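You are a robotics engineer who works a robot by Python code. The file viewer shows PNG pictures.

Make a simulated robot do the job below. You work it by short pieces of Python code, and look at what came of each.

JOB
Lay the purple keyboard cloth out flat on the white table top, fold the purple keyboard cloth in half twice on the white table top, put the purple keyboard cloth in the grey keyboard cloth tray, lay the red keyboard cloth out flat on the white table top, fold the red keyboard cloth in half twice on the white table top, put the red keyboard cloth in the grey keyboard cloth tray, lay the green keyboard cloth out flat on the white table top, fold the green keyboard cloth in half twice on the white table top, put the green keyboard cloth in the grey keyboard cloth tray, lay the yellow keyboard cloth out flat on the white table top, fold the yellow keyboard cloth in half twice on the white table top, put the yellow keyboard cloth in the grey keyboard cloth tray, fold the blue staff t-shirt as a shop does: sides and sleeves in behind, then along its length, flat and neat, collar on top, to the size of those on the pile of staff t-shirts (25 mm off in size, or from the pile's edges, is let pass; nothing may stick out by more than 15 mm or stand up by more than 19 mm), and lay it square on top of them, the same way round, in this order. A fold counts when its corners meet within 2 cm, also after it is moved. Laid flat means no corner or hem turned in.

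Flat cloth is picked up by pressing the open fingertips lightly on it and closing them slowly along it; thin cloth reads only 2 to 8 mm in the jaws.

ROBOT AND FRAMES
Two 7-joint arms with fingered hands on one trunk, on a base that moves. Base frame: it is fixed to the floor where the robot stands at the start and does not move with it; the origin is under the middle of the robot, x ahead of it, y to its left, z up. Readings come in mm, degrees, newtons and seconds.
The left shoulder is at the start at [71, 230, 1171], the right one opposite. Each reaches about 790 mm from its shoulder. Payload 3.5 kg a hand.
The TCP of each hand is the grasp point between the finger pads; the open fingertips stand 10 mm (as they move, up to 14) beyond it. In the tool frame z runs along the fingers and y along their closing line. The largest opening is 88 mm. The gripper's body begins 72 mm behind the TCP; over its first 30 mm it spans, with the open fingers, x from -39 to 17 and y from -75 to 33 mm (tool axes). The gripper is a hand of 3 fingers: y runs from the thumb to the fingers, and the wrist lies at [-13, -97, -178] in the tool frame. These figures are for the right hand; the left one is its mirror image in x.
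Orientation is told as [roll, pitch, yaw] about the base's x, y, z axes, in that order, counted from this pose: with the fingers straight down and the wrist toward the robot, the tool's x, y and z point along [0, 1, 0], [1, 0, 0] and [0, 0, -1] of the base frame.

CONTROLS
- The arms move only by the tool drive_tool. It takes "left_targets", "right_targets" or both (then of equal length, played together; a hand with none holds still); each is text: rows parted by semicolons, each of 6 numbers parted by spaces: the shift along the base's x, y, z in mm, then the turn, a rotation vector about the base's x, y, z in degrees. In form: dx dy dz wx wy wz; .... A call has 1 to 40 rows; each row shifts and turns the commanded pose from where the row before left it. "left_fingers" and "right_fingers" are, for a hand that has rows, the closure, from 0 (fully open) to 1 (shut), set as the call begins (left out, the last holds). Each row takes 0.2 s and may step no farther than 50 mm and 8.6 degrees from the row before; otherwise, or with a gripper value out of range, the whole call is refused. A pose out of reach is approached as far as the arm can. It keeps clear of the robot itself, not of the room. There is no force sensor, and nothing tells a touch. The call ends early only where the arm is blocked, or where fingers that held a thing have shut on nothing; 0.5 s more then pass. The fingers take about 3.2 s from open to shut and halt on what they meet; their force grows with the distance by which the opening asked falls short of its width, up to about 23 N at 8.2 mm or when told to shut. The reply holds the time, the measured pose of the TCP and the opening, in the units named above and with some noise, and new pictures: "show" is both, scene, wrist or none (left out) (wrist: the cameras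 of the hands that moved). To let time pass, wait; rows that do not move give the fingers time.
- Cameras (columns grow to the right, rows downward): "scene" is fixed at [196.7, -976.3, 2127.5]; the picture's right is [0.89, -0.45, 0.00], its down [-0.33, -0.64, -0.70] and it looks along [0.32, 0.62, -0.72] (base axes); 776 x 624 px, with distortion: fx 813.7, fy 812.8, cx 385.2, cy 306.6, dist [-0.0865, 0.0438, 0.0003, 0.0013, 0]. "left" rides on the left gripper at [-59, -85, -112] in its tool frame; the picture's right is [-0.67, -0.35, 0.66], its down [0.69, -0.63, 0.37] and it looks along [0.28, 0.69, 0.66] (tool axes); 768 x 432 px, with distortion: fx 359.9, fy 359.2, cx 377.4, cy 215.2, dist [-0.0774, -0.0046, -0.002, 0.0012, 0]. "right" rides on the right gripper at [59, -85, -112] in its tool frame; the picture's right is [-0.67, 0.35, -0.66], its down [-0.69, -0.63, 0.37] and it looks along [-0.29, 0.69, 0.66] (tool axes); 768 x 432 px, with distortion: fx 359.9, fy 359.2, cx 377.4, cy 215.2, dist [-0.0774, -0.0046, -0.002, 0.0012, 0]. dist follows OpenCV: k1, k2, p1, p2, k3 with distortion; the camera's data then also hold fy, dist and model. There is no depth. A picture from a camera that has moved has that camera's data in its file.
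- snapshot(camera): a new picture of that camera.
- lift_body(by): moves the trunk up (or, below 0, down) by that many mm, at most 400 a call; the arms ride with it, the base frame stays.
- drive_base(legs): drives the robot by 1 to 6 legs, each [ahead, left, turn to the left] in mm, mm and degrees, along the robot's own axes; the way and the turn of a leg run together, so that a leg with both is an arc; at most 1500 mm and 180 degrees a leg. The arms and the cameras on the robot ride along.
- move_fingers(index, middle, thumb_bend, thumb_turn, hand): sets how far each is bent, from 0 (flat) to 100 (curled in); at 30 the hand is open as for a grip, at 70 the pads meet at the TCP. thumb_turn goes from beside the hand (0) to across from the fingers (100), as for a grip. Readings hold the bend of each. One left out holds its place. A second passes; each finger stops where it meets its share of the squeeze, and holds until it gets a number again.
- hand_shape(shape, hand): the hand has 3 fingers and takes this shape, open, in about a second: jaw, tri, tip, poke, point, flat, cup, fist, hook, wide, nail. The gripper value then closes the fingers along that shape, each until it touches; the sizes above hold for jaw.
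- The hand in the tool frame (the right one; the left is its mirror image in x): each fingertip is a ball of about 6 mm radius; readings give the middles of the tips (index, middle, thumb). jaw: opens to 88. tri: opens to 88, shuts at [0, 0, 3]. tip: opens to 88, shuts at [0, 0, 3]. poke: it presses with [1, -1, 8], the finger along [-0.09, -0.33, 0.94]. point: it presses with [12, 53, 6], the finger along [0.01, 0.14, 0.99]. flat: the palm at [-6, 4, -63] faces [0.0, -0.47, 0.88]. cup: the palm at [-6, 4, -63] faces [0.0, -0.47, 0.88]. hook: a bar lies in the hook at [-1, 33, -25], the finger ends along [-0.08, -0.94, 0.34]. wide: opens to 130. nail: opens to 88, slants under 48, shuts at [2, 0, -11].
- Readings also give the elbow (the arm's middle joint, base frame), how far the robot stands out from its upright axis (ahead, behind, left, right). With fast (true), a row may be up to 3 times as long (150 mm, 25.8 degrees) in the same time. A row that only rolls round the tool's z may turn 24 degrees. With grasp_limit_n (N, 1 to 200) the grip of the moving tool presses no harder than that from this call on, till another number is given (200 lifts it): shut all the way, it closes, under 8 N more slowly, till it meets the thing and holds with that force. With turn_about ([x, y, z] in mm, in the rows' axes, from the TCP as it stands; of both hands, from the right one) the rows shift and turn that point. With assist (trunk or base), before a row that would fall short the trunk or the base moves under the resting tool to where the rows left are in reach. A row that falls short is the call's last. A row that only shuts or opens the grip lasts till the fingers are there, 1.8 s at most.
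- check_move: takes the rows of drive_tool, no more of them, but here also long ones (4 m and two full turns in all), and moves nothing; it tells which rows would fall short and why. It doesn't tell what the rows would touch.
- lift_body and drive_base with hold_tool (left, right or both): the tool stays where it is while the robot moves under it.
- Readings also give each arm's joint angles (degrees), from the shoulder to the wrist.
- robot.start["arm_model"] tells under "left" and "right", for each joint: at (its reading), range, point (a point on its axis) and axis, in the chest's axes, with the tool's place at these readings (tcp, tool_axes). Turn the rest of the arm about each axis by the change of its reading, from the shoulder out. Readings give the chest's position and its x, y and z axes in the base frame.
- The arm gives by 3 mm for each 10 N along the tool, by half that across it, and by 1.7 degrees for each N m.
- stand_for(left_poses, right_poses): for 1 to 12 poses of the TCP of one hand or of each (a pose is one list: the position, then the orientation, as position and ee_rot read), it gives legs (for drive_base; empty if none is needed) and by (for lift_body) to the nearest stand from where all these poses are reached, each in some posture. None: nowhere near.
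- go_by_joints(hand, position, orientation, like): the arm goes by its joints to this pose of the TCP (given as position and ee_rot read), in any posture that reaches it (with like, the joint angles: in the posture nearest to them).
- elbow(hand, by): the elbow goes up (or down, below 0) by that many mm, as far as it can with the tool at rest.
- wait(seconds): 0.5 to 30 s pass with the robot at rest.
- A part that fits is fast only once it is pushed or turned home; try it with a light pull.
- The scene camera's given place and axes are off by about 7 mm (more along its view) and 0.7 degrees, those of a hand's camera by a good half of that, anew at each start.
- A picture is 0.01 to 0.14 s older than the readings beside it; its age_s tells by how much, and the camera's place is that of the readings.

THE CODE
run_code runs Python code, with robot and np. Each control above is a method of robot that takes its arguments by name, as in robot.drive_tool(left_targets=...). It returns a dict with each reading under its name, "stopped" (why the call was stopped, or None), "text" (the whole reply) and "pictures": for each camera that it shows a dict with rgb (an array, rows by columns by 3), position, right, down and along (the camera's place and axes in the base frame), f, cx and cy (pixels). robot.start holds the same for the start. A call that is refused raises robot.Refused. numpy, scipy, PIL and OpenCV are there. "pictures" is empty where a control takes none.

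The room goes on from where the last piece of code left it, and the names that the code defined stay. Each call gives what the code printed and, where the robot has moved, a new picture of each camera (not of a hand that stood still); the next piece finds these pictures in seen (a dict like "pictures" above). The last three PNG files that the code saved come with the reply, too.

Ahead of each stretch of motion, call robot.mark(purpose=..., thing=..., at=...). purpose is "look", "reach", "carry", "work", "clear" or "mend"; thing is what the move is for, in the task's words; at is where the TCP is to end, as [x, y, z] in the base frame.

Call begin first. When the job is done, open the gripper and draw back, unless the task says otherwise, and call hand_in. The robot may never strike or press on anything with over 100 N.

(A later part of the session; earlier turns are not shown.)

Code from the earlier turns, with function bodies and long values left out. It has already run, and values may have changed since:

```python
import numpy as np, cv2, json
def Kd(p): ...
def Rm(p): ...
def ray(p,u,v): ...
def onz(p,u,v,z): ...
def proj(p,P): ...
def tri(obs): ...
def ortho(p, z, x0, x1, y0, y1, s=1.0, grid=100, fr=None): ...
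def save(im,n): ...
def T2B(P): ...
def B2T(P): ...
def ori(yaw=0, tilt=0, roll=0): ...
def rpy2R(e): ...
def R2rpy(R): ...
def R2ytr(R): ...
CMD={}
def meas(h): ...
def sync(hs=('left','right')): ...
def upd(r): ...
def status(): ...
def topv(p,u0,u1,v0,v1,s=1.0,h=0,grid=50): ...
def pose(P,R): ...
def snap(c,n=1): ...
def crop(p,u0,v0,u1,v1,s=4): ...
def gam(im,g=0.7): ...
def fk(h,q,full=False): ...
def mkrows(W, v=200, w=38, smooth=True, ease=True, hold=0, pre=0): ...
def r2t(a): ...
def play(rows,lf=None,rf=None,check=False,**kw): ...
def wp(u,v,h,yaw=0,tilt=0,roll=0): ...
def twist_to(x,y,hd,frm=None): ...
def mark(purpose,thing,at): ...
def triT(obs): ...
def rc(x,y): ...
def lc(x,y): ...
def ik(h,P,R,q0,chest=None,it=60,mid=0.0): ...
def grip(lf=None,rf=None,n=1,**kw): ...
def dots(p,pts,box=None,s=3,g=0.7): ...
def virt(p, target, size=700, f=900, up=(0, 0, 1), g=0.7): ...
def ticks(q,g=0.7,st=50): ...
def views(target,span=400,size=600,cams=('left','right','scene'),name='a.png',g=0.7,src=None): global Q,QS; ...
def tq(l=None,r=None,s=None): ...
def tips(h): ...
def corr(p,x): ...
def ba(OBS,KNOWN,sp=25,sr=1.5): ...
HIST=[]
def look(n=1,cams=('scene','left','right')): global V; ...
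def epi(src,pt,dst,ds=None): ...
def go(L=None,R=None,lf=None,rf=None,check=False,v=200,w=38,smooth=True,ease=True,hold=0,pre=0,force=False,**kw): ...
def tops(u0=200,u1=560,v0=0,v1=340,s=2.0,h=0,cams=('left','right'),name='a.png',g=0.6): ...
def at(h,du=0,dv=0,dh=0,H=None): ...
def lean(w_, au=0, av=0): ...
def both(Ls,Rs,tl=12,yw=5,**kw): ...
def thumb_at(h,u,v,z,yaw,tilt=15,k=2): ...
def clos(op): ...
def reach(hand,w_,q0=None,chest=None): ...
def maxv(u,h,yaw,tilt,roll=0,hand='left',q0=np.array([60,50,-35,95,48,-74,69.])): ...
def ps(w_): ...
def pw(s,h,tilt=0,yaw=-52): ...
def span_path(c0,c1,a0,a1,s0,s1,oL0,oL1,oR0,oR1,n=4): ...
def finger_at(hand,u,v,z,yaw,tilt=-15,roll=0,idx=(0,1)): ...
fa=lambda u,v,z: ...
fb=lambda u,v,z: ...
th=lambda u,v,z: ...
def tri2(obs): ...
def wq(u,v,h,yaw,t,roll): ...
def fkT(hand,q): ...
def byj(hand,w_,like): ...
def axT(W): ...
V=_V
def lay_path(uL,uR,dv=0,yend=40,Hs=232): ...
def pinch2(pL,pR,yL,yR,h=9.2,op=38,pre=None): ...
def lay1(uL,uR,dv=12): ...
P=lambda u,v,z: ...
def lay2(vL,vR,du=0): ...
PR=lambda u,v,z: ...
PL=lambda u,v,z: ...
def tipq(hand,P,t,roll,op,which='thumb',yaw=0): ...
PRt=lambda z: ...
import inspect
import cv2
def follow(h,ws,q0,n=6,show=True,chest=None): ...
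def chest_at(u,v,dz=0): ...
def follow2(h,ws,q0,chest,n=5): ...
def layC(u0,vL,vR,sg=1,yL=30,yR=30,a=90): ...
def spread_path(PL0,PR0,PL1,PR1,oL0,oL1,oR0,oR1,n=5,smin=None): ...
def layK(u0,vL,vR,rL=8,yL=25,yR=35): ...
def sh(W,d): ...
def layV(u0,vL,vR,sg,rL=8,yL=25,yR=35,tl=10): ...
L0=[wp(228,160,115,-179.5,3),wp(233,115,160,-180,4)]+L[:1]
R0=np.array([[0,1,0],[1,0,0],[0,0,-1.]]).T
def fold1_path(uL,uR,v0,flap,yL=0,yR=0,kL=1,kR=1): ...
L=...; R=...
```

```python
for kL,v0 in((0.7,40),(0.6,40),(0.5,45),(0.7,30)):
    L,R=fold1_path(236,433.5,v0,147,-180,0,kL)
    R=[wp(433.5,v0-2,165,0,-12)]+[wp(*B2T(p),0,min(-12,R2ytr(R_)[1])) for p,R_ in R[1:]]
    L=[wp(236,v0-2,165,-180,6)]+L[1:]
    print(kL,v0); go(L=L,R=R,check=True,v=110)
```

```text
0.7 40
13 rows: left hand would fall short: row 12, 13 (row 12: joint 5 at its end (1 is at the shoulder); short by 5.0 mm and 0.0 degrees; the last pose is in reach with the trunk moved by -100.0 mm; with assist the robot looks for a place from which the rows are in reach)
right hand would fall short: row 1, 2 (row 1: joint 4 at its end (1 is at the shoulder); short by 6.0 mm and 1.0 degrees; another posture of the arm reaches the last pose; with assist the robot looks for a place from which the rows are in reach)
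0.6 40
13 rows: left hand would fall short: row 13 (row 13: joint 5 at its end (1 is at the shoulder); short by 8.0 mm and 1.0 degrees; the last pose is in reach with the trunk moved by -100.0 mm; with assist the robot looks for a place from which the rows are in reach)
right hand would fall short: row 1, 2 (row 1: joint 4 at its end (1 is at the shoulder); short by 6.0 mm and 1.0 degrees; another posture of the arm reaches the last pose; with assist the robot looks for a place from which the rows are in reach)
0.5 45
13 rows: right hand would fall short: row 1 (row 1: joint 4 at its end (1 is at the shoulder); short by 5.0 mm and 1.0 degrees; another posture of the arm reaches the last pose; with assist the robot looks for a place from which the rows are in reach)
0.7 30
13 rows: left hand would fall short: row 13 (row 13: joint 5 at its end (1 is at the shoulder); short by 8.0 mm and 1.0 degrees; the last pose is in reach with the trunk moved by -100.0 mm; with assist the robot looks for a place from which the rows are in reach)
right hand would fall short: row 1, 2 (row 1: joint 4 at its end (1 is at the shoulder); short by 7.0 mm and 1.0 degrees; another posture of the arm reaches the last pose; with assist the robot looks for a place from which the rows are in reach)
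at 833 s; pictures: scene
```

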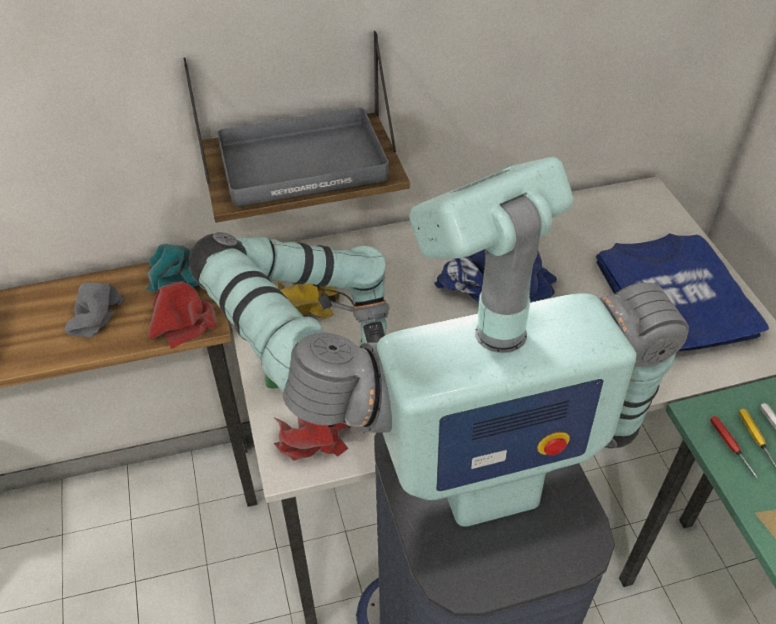

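```python
L,R=fold1_path(236,433,78,147,-180,0,0.8)
mark('work','purple keyboard cloth',L[-1])
go(L=L[1:4],R=R[1:4],v=110)
r=robot.lift_body(by=-150,hold_tool='both'); upd(r); print(r['stopped']); sync()
go(L=L[4:],R=R[4:],v=100); status()
look(1); tops(170,500,30,290,2.4)
```

```text
None
6 rows: left hand would fall short: row 2, 3, 4, 5, 6 (row 2: joint 5 at its end (1 is at the shoulder); short by 17.0 mm and 3.0 degrees; the last pose is in reach with the trunk moved by -100.0 mm; with assist the robot looks for a place from which the rows are in reach)
Traceback (most recent call last):
  File "code286", line 5, in <module>
    go(L=L[4:],R=R[4:],v=100); status()
    ~~^^^^^^^^^^^^^^^^^^^^^^^
  File "code37", line 11, in go
    if not ok and not force: raise RuntimeError('not in reach')
                             ^^^^^^^^^^^^^^^^^^^^^^^^^^^^^^^^^^
RuntimeError: not in reach
at 836 s; pictures: scene, right, left
```

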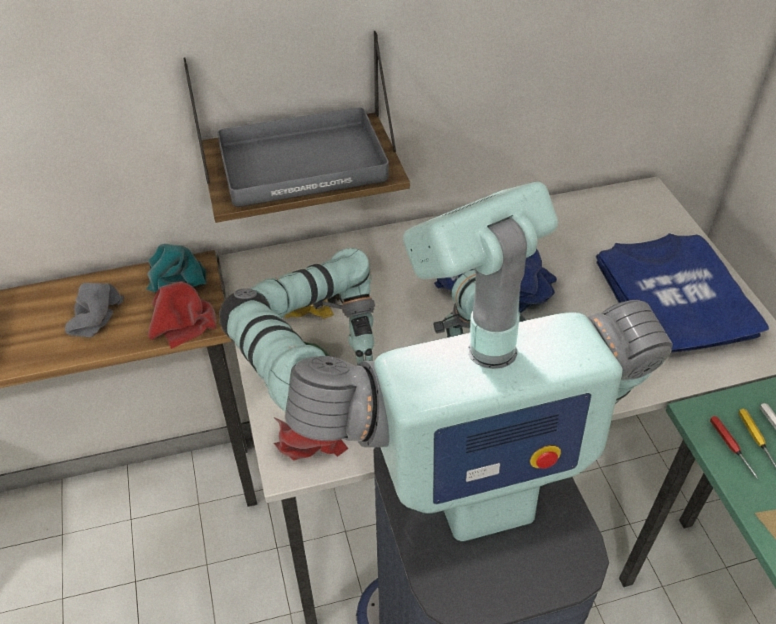

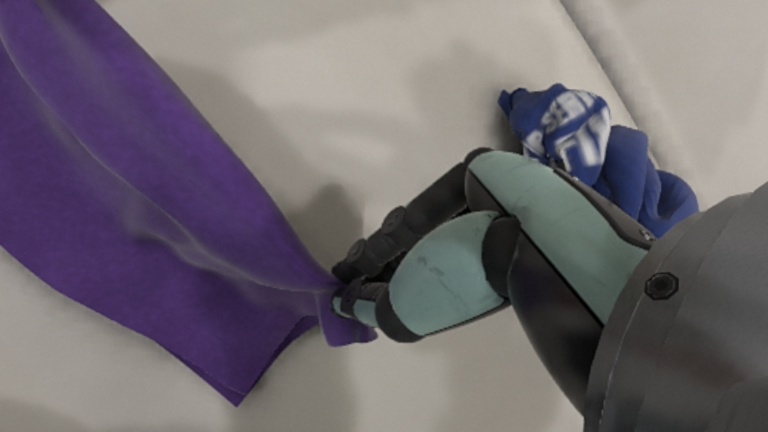

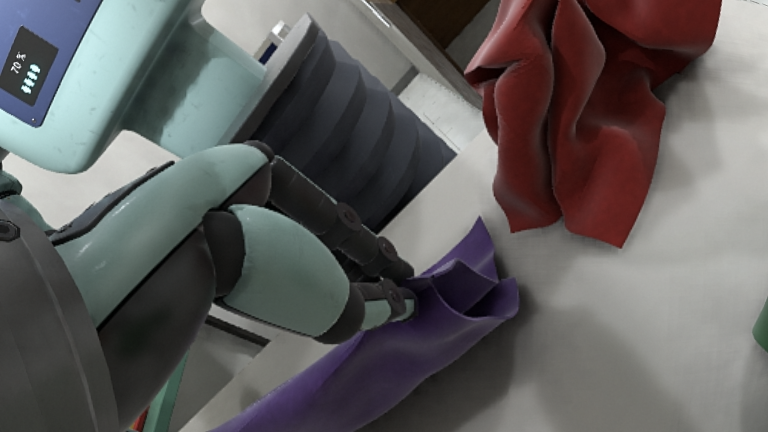

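```python
status()
for ts,ys,rl in[((14,14),(-180,-180),0),((10,10),(-180,-180),0),((18,22),(-172,-165),0),((18,22),(-188,-195),0),((18,22),(-180,-180),-12),((18,22),(-180,-180),12)]:
    L_=[wp(*B2T(L[4+i][0]),ys[i],ts[i],rl) for i in range(2)]
    print(ts,ys,rl); go(L=L_,R=R[4:],check=True,v=100)
look(1); views((230,130,40),220)
```

```text
left T [235.8 163.   87. ] ytr [179.9  14.1   0.1] open 0.0 err [0. 0. 0.] elbow [ 27.8 140.7 334. ] q [  72.   34.  -82.   78.  163. -124.  -80.]
right T [431.2 162.9  86.6] ytr [ -0.2 -18.    0.3] open 0.0 err [0. 0. 0.] elbow [611.9 -48.9 129. ] q [  20.    9.  -30.  123.   69. -153.  103.]
t 836.4 base [ 347.5 -195.6] 0.2 chest [ 345.3 -193.3  415.2] bow 5.3 [-271.0, 184.0] stopped None
(14, 14) (-180, -180) 0
6 rows: every row is in reach
(10, 10) (-180, -180) 0
6 rows: every row is in reach
(18, 22) (-172, -165) 0
6 rows: left hand would fall short: row 5 (row 5: joint 5 at its end (1 is at the shoulder); short by 17.0 mm and 5.0 degrees; the last pose is in reach with the trunk moved by -100.0 mm; with assist the robot looks for a place from which the rows are in reach)
(18, 22) (-188, -195) 0
6 rows: left hand would fall short: row 2, 3, 4, 5, 6 (row 2: joint 5 at its end (1 is at the shoulder); short by 18.0 mm and 3.0 degrees; the last pose is in reach with the trunk moved by -100.0 mm; with assist the robot looks for a place from which the rows are in reach)
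(18, 22) (-180, -180) -12
6 rows: left hand would fall short: row 2, 3, 4, 5, 6 (row 2: joint 5 at its end (1 is at the shoulder); short by 17.0 mm and 4.0 degrees; the last pose is in reach with the trunk moved by -100.0 mm; with assist the robot looks for a place from which the rows are in reach)
(18, 22) (-180, -180) 12
6 rows: left hand would fall short: row 4, 5, 6 (row 4: joint 5 at its end (1 is at the shoulder); short by 17.0 mm and 3.0 degrees; the last pose is in reach with the trunk moved by -100.0 mm; with assist the robot looks for a place from which the rows are in reach)
at 836 s; pictures: scene, a.png
```

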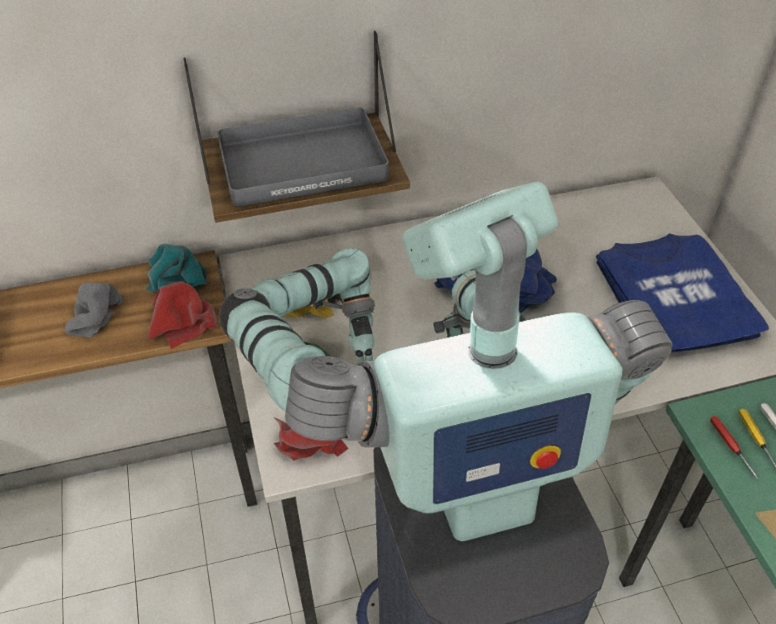

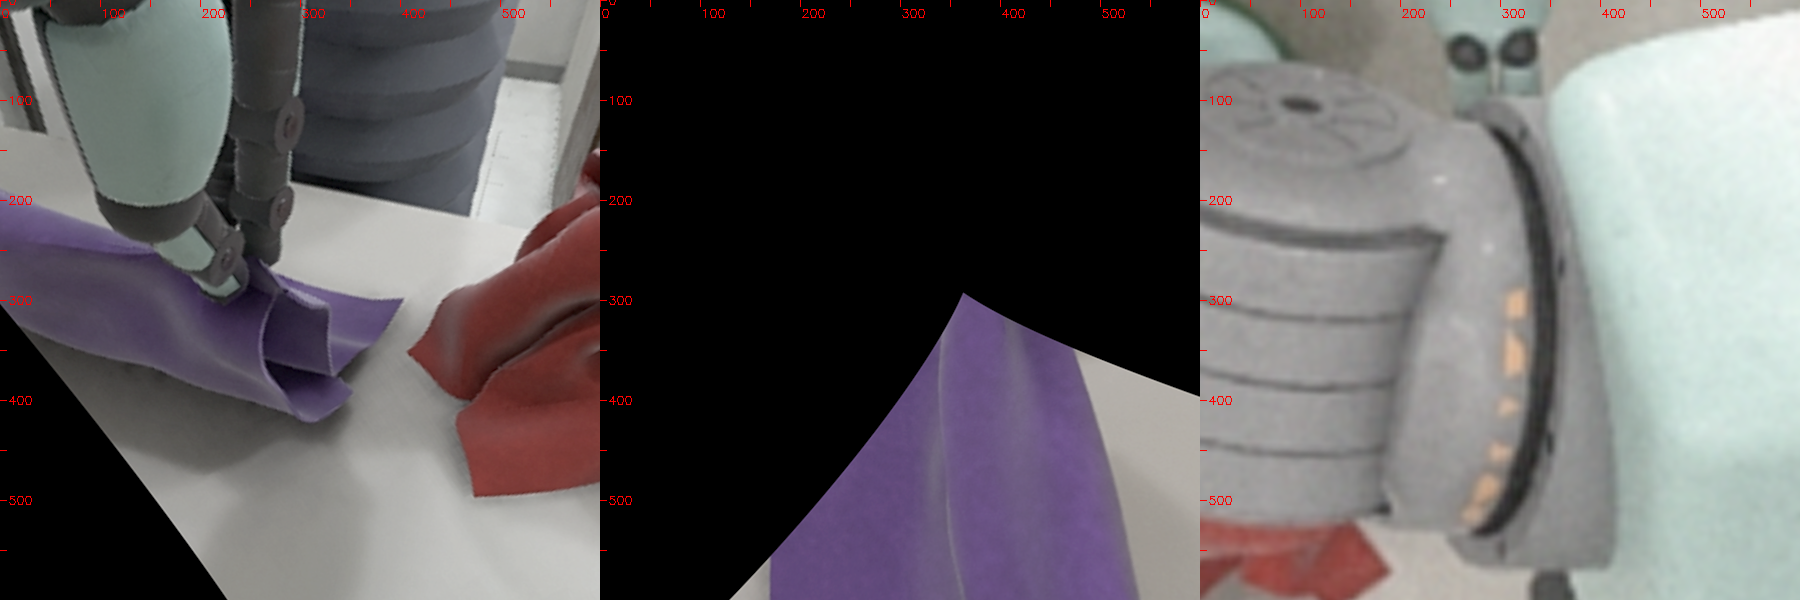

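```python
L_=[wp(*B2T(L[4+i][0]),-180,14,0) for i in range(2)]
go(L=L_,R=R[4:],v=100)
look(1); tops(170,500,30,290,2.4)
```

```text
at 838 s; pictures: scene, right, left, a.png
```

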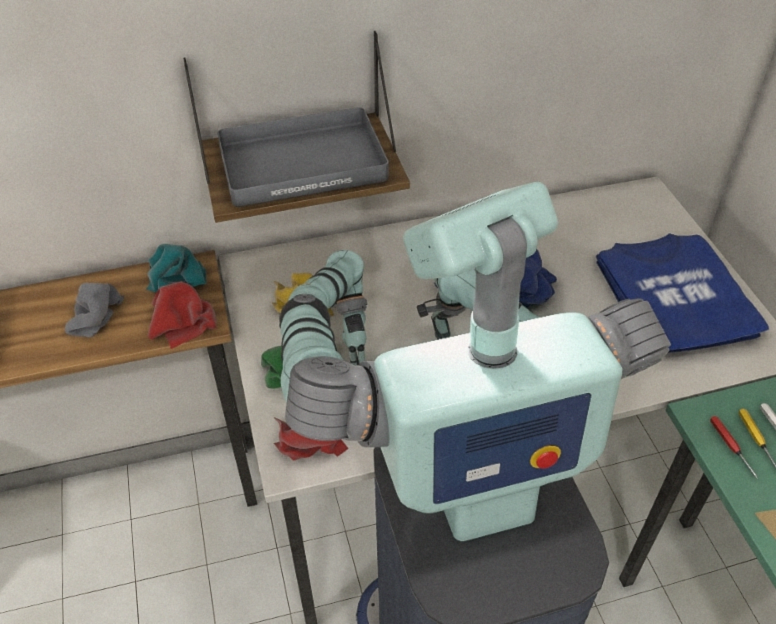

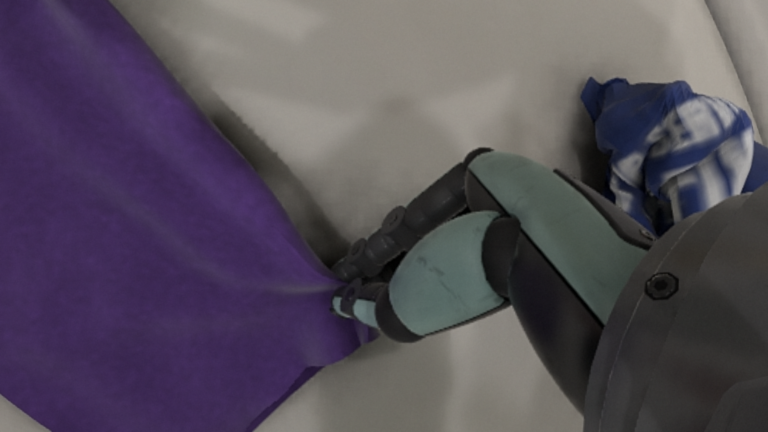

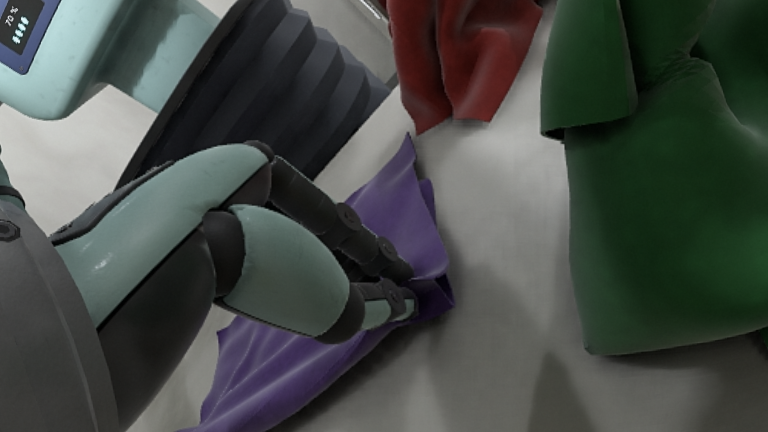

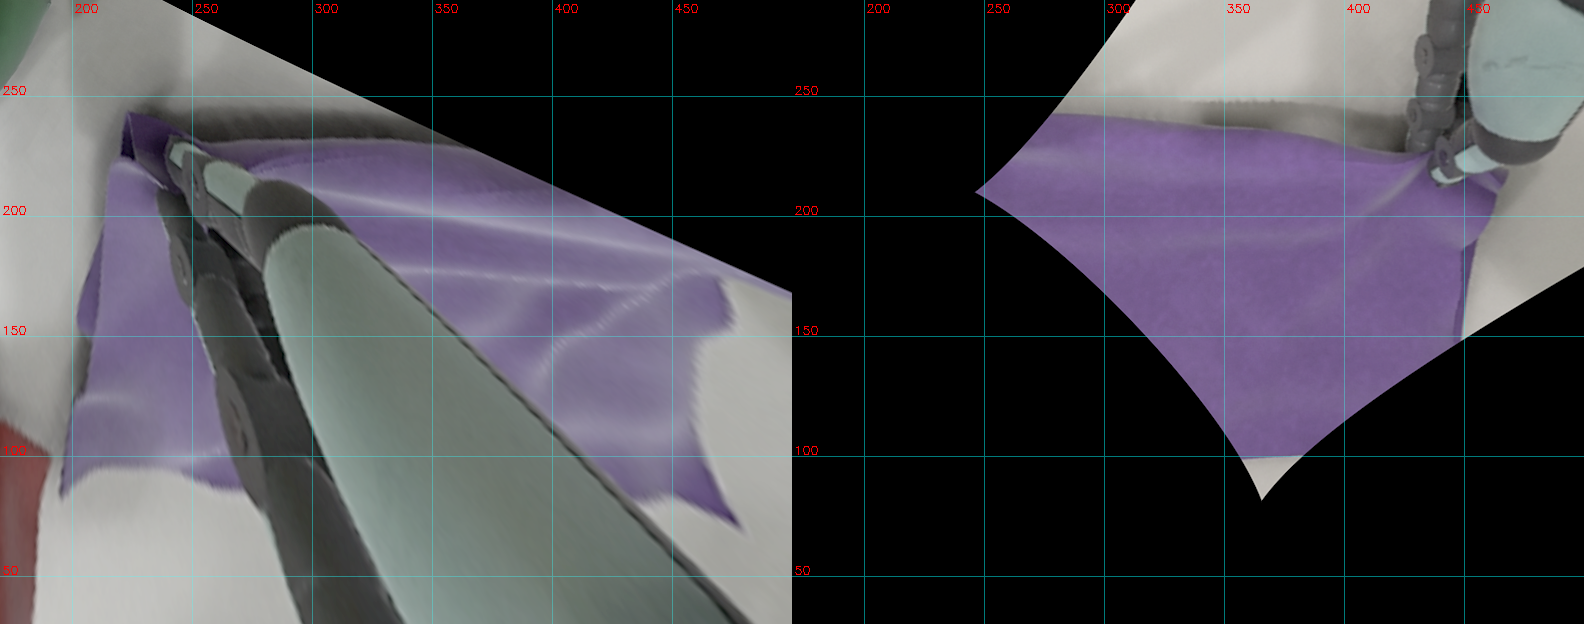

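```python
look(4)
def zoom(cam,x0,x1,y0,y1,f=5,g=0.5,src=None):
    src=src or V
    return cv2.resize(gam(src[cam]['rgb'][y0:y1,x0:x1],g),None,fx=f,fy=f,interpolation=cv2.INTER_CUBIC)
save(np.hstack([zoom('left',350,480,110,330,4),zoom('left',410,540,180,400,4,src=HIST[-3])]),'a.png')
```

```text
at 838 s; pictures: a.png
```

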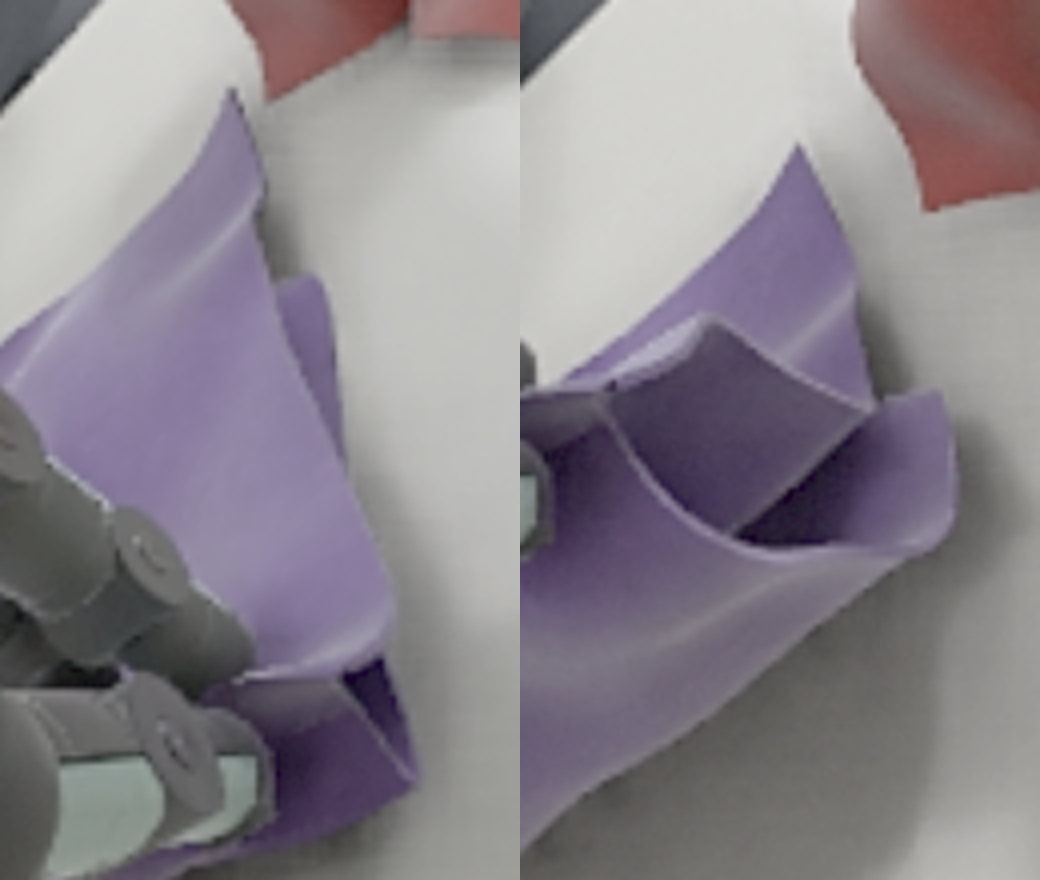

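```python
mark('mend','purple keyboard cloth',(234,85,178))
L_=[wp(235,190,70,-180,14),wp(234.5,130,140,-180,12),wp(234,88,178,-180,10)]
R_=[wp(434,190,70,0,-24),wp(435,130,140,0,-16),wp(436,88,178,0,-12)]
go(L=L_,R=R_,v=130,hold=2)
look(2); views((235,88,60),220,cams=('left',),name='a.png'); status()
```

```text
12 rows: right hand would fall short: row 9, 10 (row 9: joint 4 at its end (1 is at the shoulder); short by 6.0 mm and 0.0 degrees; the last pose is in reach with the trunk moved by 50.0 mm; with assist the robot looks for a place from which the rows are in reach)
Traceback (most recent call last):
  File "code290", line 4, in <module>
    go(L=L_,R=R_,v=130,hold=2)
    ~~^^^^^^^^^^^^^^^^^^^^^^^^
  File "code37", line 11, in go
    if not ok and not force: raise RuntimeError('not in reach')
                             ^^^^^^^^^^^^^^^^^^^^^^^^^^^^^^^^^^
RuntimeError: not in reach
at 838 s; pictures: scene
```

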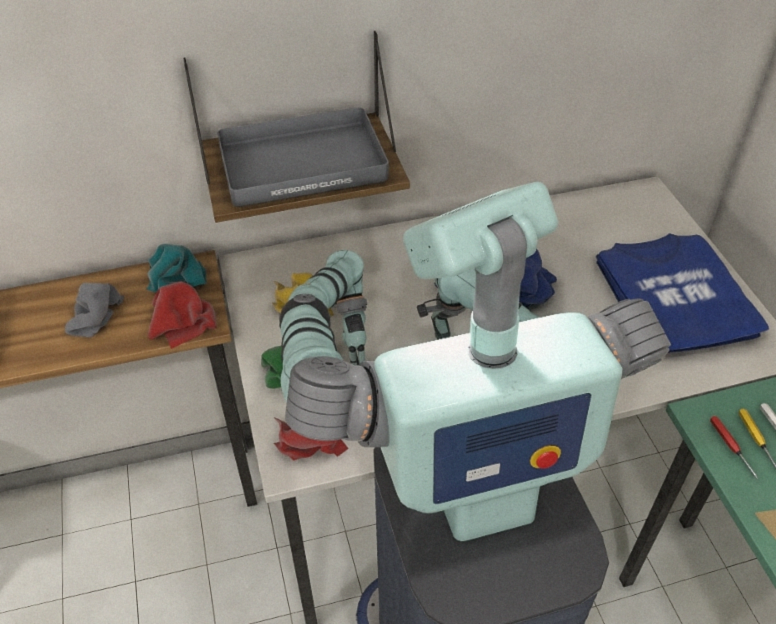

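```python
L_=[wp(235,190,70,-180,14),wp(234.5,130,140,-180,16),wp(234,88,175,-180,20)]
R_=[wp(434,190,70,0,-28),wp(435,130,140,0,-24),wp(436,88,175,0,-22)]
go(L=L_,R=R_,v=130,hold=2)
look(2); status()
```

```text
12 rows: left hand would fall short: row 4, 5, 6, 7, 8, 9, 10 (row 4: joint 5 at its end (1 is at the shoulder); short by 12.0 mm and 1.0 degrees; another posture of the arm reaches the last pose; with assist the robot looks for a place from which the rows are in reach)
Traceback (most recent call last):
  File "code291", line 3, in <module>
    go(L=L_,R=R_,v=130,hold=2)
    ~~^^^^^^^^^^^^^^^^^^^^^^^^
  File "code37", line 11, in go
    if not ok and not force: raise RuntimeError('not in reach')
                             ^^^^^^^^^^^^^^^^^^^^^^^^^^^^^^^^^^
RuntimeError: not in reach
at 838 s; pictures: scene
```

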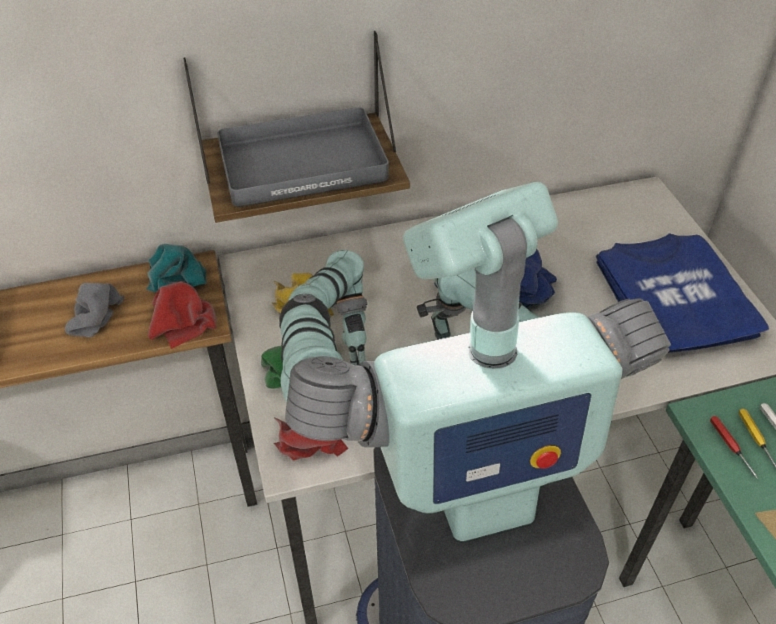

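```python
L_=[wp(235,190,70,-180,14),wp(234.5,130,140,-180,12),wp(234,88,175,-180,10)]
go(L=L_,R=R_,v=130,hold=2)
look(2); status()
```

```text
left T [234.6  88.7 174.1] ytr [179.9  10.3   0.3] open 0.0 err [ 0.6  0.7 -0.9] elbow [-25.4 131.6 381. ] q [  76.   46.  -77.  110.  162. -112.  -67.]
right T [435.3  87.8 174.4] ytr [ -0.  -22.2  -0.2] open 0.0 err [-0.7 -0.2 -0.6] elbow [724.9 109.6 320. ] q [  62.   44.  -62.  142.  111. -136.  152.]
t 840.8 base [ 347.4 -195.6] 0.2 chest [ 345.4 -192.8  415. ] bow 5.4 [-271.0, 184.0] stopped None
at 842 s; pictures: scene, right, left
```

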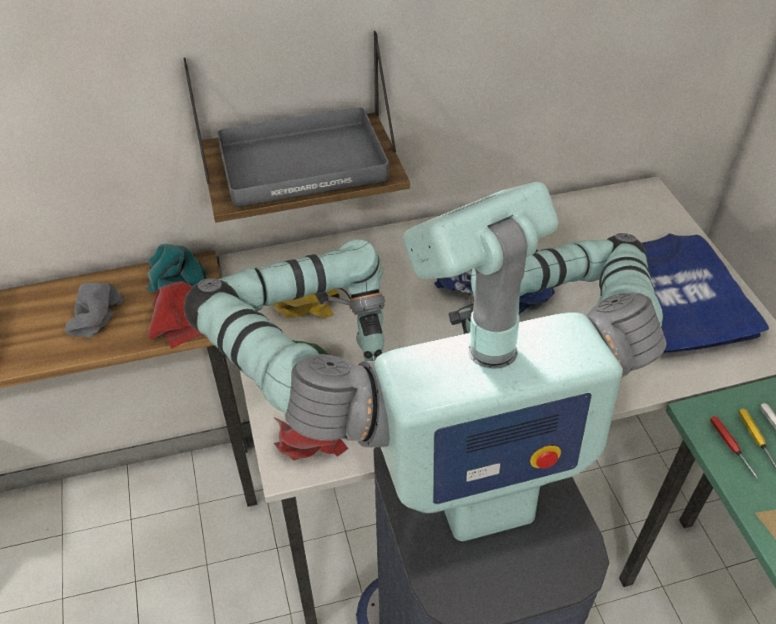

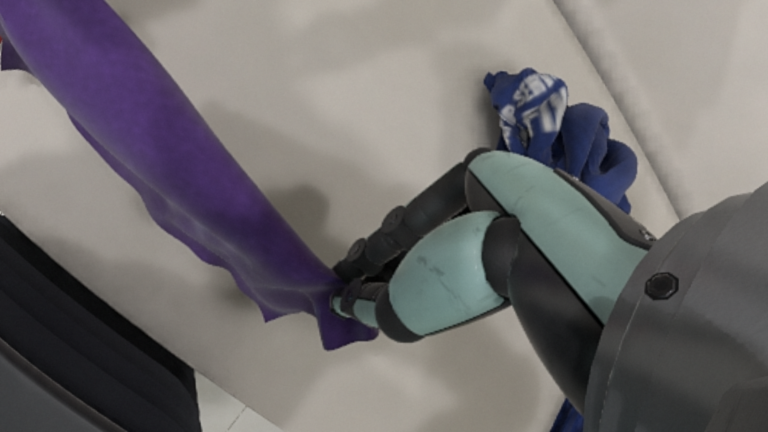

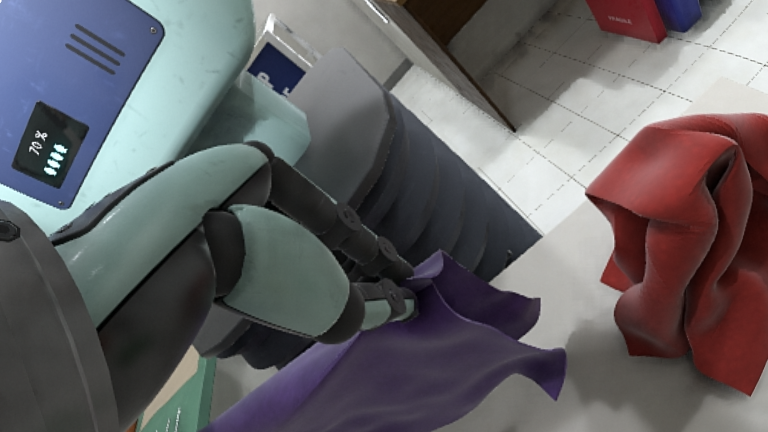

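```python
import types
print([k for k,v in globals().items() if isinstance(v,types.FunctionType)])
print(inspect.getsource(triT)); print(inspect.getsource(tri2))
save(zoom('left',400,620,220,432,4),'a.png')
```

```text
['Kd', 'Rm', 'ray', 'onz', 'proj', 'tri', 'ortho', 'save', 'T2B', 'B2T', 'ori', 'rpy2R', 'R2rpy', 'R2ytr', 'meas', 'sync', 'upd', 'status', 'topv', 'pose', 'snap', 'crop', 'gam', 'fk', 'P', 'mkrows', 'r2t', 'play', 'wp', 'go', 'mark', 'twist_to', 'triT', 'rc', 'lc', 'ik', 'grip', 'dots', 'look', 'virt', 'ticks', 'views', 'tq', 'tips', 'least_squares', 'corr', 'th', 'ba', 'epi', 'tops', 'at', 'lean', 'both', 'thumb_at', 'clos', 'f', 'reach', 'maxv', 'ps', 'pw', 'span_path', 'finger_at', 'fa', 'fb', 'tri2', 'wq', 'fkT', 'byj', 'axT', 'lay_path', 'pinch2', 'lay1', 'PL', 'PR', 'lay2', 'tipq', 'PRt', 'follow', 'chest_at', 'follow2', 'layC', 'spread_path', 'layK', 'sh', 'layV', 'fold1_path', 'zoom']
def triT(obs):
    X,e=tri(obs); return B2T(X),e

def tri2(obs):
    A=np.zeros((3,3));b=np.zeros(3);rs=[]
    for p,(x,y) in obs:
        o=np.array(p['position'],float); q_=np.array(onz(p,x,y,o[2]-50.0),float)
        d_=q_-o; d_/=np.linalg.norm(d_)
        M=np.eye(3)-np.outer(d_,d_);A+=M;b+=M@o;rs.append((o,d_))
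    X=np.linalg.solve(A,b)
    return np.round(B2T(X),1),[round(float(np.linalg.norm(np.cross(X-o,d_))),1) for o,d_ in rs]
at 842 s; pictures: a.png
```

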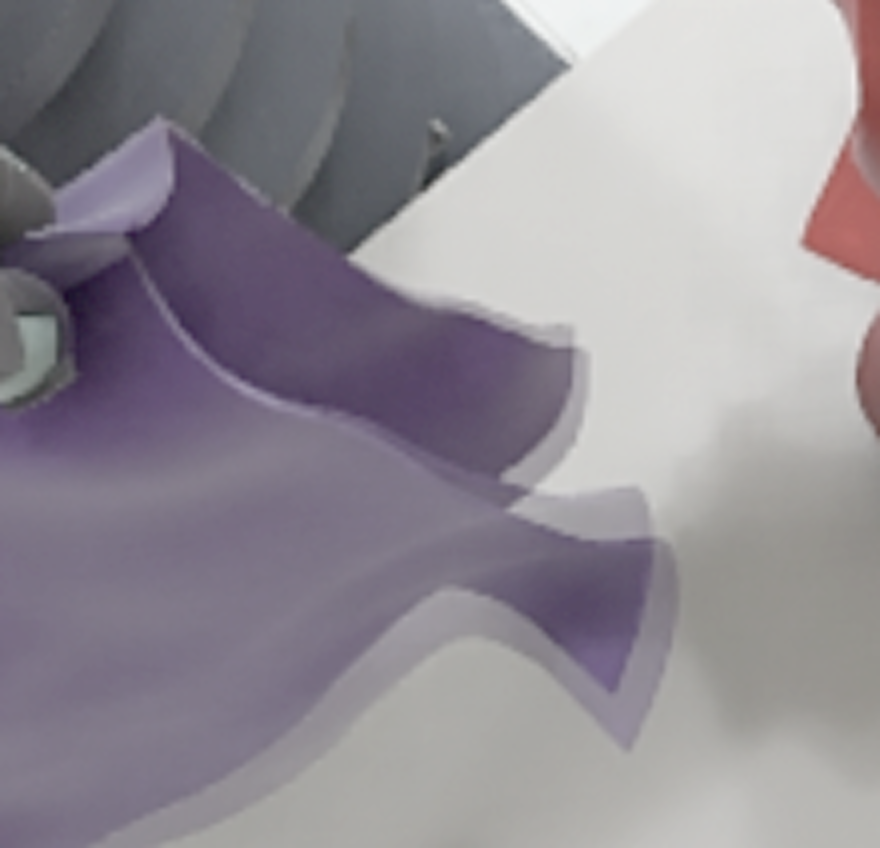

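```python
look(2)
def rayT(cam,x,y,src=None):
    p=(src or V)[cam]; o=np.array(p['position'],float); q_=np.array(onz(p,x,y,o[2]-50.0),float)
    a,b=B2T(o),B2T(q_); d=b-a; return a,d/np.linalg.norm(d)
def onh(cam,x,y,h,src=None):
    o,d=rayT(cam,x,y,src); return o+d*(h-o[2])/d[2]
for nm,cam,px in[('near L','left',(544,305)),('far L bend','left',(565,350)),('far L tip','left',(555,398)),('near R','right',(267,322)),('nearL by right','right',(1,70))]:
    print(nm,[onh(cam,*px,h).round(0) for h in(30,40,50,60)])
save(np.hstack([zoom('left',400,620,220,432,4),zoom('right',170,390,190,402,4)]),'a.png'); save(zoom('right',0,300,0,350,3),'b.png')
```

```text
near L [array([210.,  58.,  30.]), array([209.,  63.,  40.]), array([207.,  69.,  50.]), array([206.,  75.,  60.])]
far L bend [array([217.,  91.,  30.]), array([215.,  96.,  40.]), array([214., 100.,  50.]), array([212., 104.,  60.])]
far L tip [array([240., 112.,  30.]), array([237., 115.,  40.]), array([234., 118.,  50.]), array([231., 122.,  60.])]
near R [array([454.,  51.,  30.]), array([451.,  51.,  40.]), array([449.,  51.,  50.]), array([446.,  51.,  60.])]
nearL by right [array([205.,  56.,  30.]), array([211.,  56.,  40.]), array([217.,  56.,  50.]), array([223.,  56.,  60.])]
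at 843 s; pictures: a.png, b.png
```

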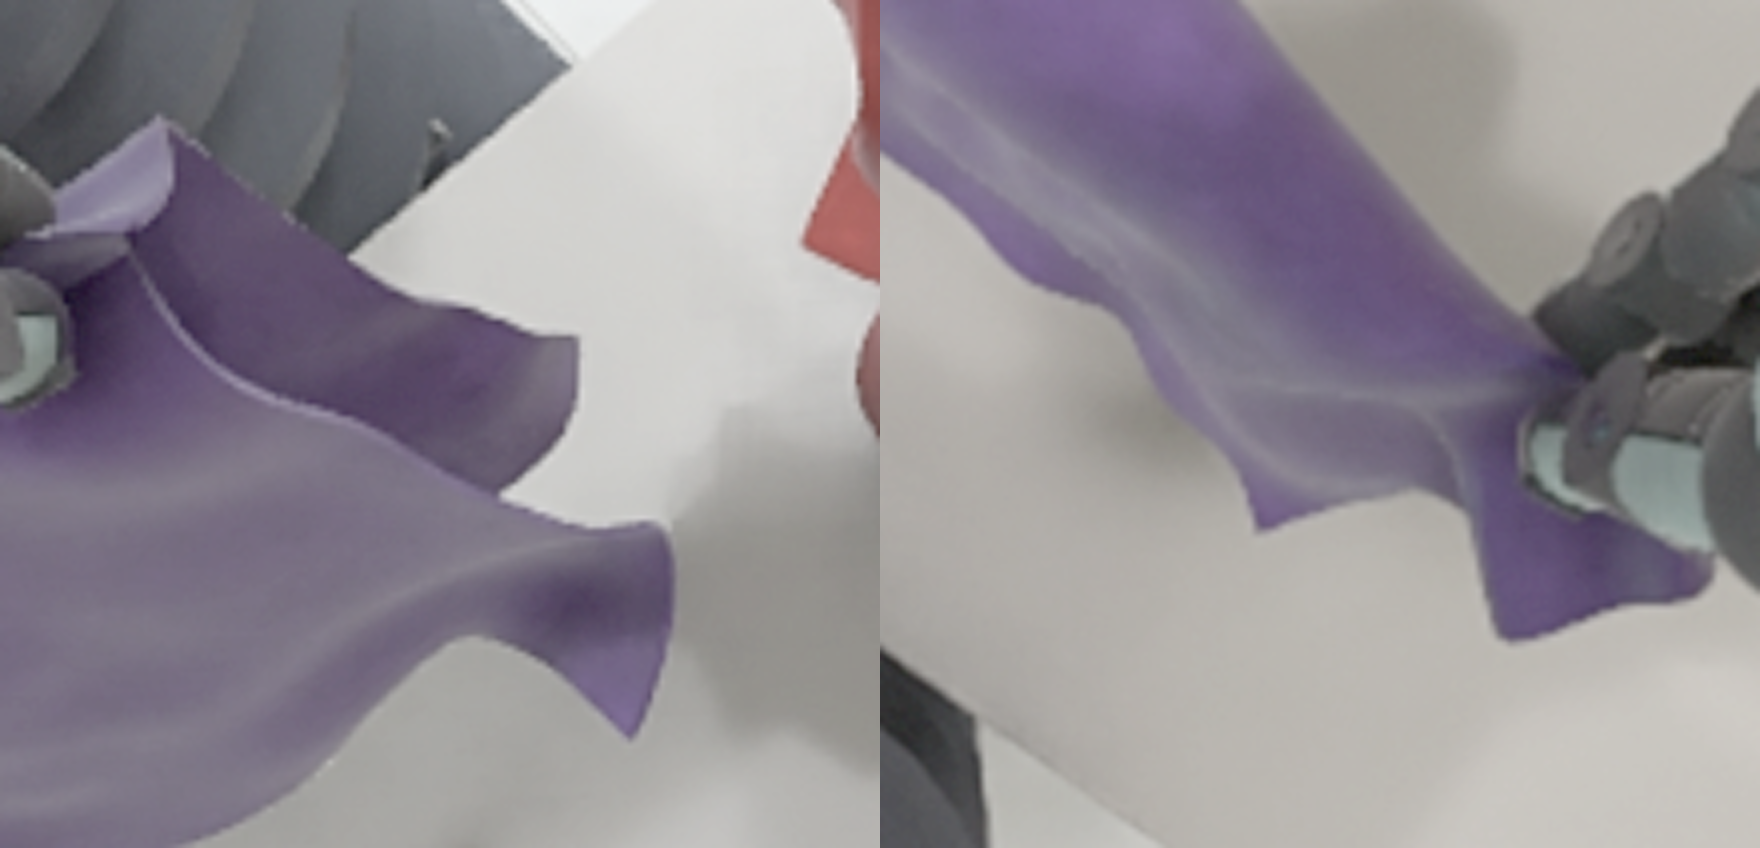

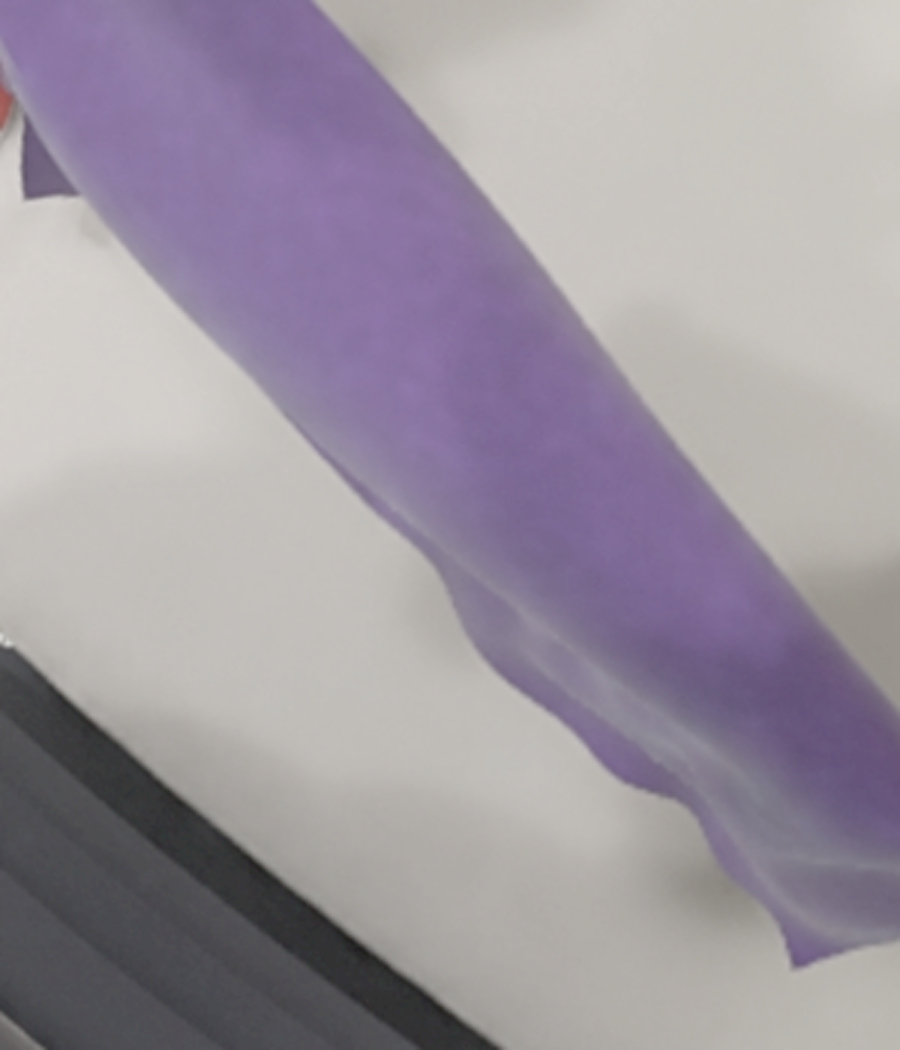

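```python
mark('mend','purple keyboard cloth',(235,-48,122))
r=robot.drive_base(legs=[[-130,0,0]]); upd(r); sync(); status()
pl=B2T(CMD['left'][0]); pr=B2T(CMD['right'][0])
prof=[(-50,150),(-50,120),(-15,114),(45,100),(75,78)]
L_=[wp(235,v,h,-180,t) for (v,h),t in zip(prof,(8,8,10,12,12))]
R_=[wp(435,v,h,0,t) for (v,h),t in zip(prof,(-22,-20,-20,-22,-24))]
print(go(L=L_,R=R_,check=True,v=100))
```

```text
left T [235.1 -45.9 174.5] ytr [179.9  10.2   0.1] open 0.0 err [0. 0. 0.] elbow [-24.1  -2.  382. ] q [  77.   46.  -77.  110.  162. -112.  -67.]
right T [435.9 -46.9 174.7] ytr [ -0.1 -22.3  -0.2] open 0.0 err [0. 0. 0.] elbow [725.5 -25.2 320. ] q [  62.   44.  -62.  142.  111. -136.  152.]
t 845.4 base [ 345.5 -329.7] 0.1 chest [ 345.6 -328.   415. ] bow 5.3 [-271.0, 184.0] stopped None
11 rows: every row is in reach
True
at 846 s; pictures: scene, right, left
```

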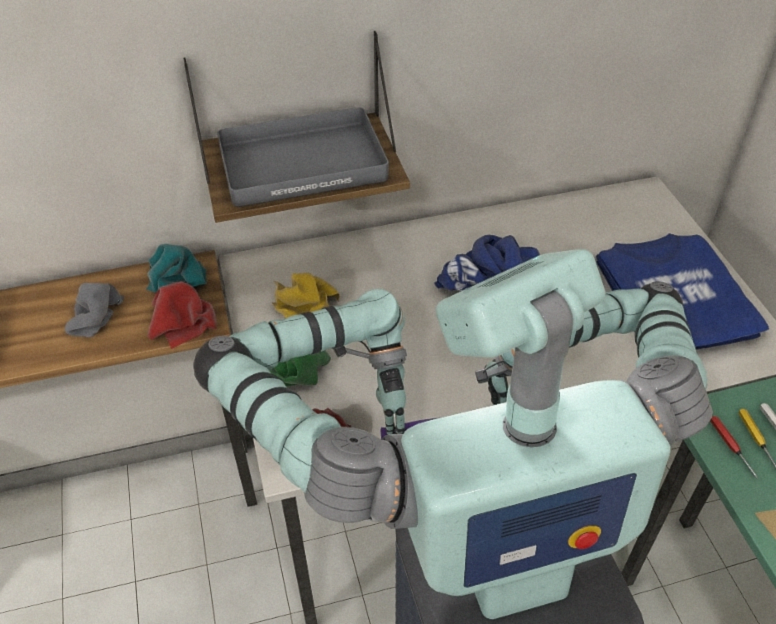

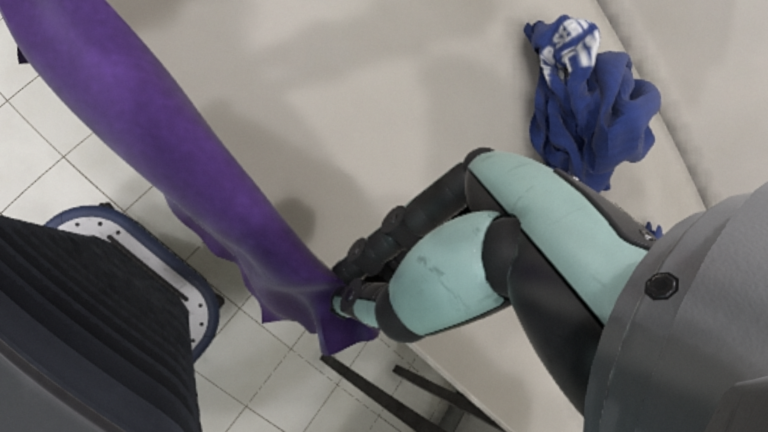

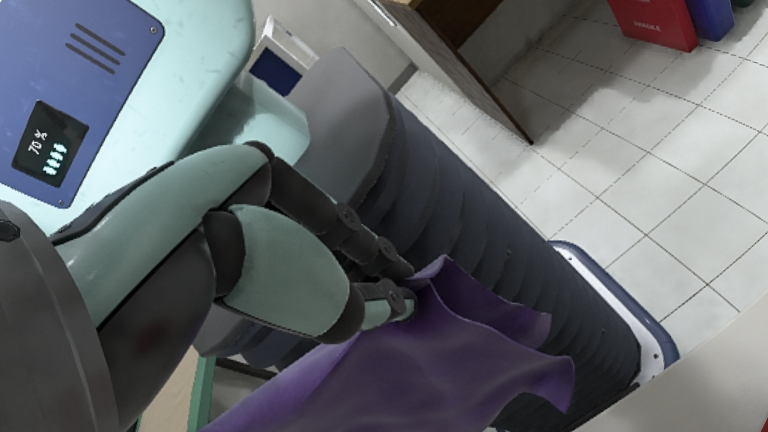

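```python
prof=[(-54,140),(-54,100),(-40,80),(-5,78),(45,76),(80,66)]
L_=[wp(240,v,h,-180,t) for (v,h),t in zip(prof,(8,6,6,8,10,10))]
R_=[wp(440,v,h,0,t) for (v,h),t in zip(prof,(-22,-18,-16,-18,-22,-24))]
go(L=L_,R=R_,v=110); status()
look(1); tops(170,500,-60,200,2.4)
```

```text
left T [241.   80.6  66.1] ytr [179.8  10.    0.2] open 0.0 err [1.  0.6 0.1] elbow [ 62.9  12.1 326. ] q [  73.   27.  -81.   62.  160. -128.  -86.]
right T [440.2  79.9  65.3] ytr [ -0.1 -24.2  -0. ] open 0.0 err [ 0.2 -0.1 -0.7] elbow [709.1 -64.3 240. ] q [  47.   36.  -53.  109.   82. -116.  106.]
t 850.7 base [ 345.5 -329.6] 0.1 chest [ 345.9 -326.3  414.8] bow 5.4 [-271.0, 184.0] stopped None
at 851 s; pictures: scene, right, left, a.png
```

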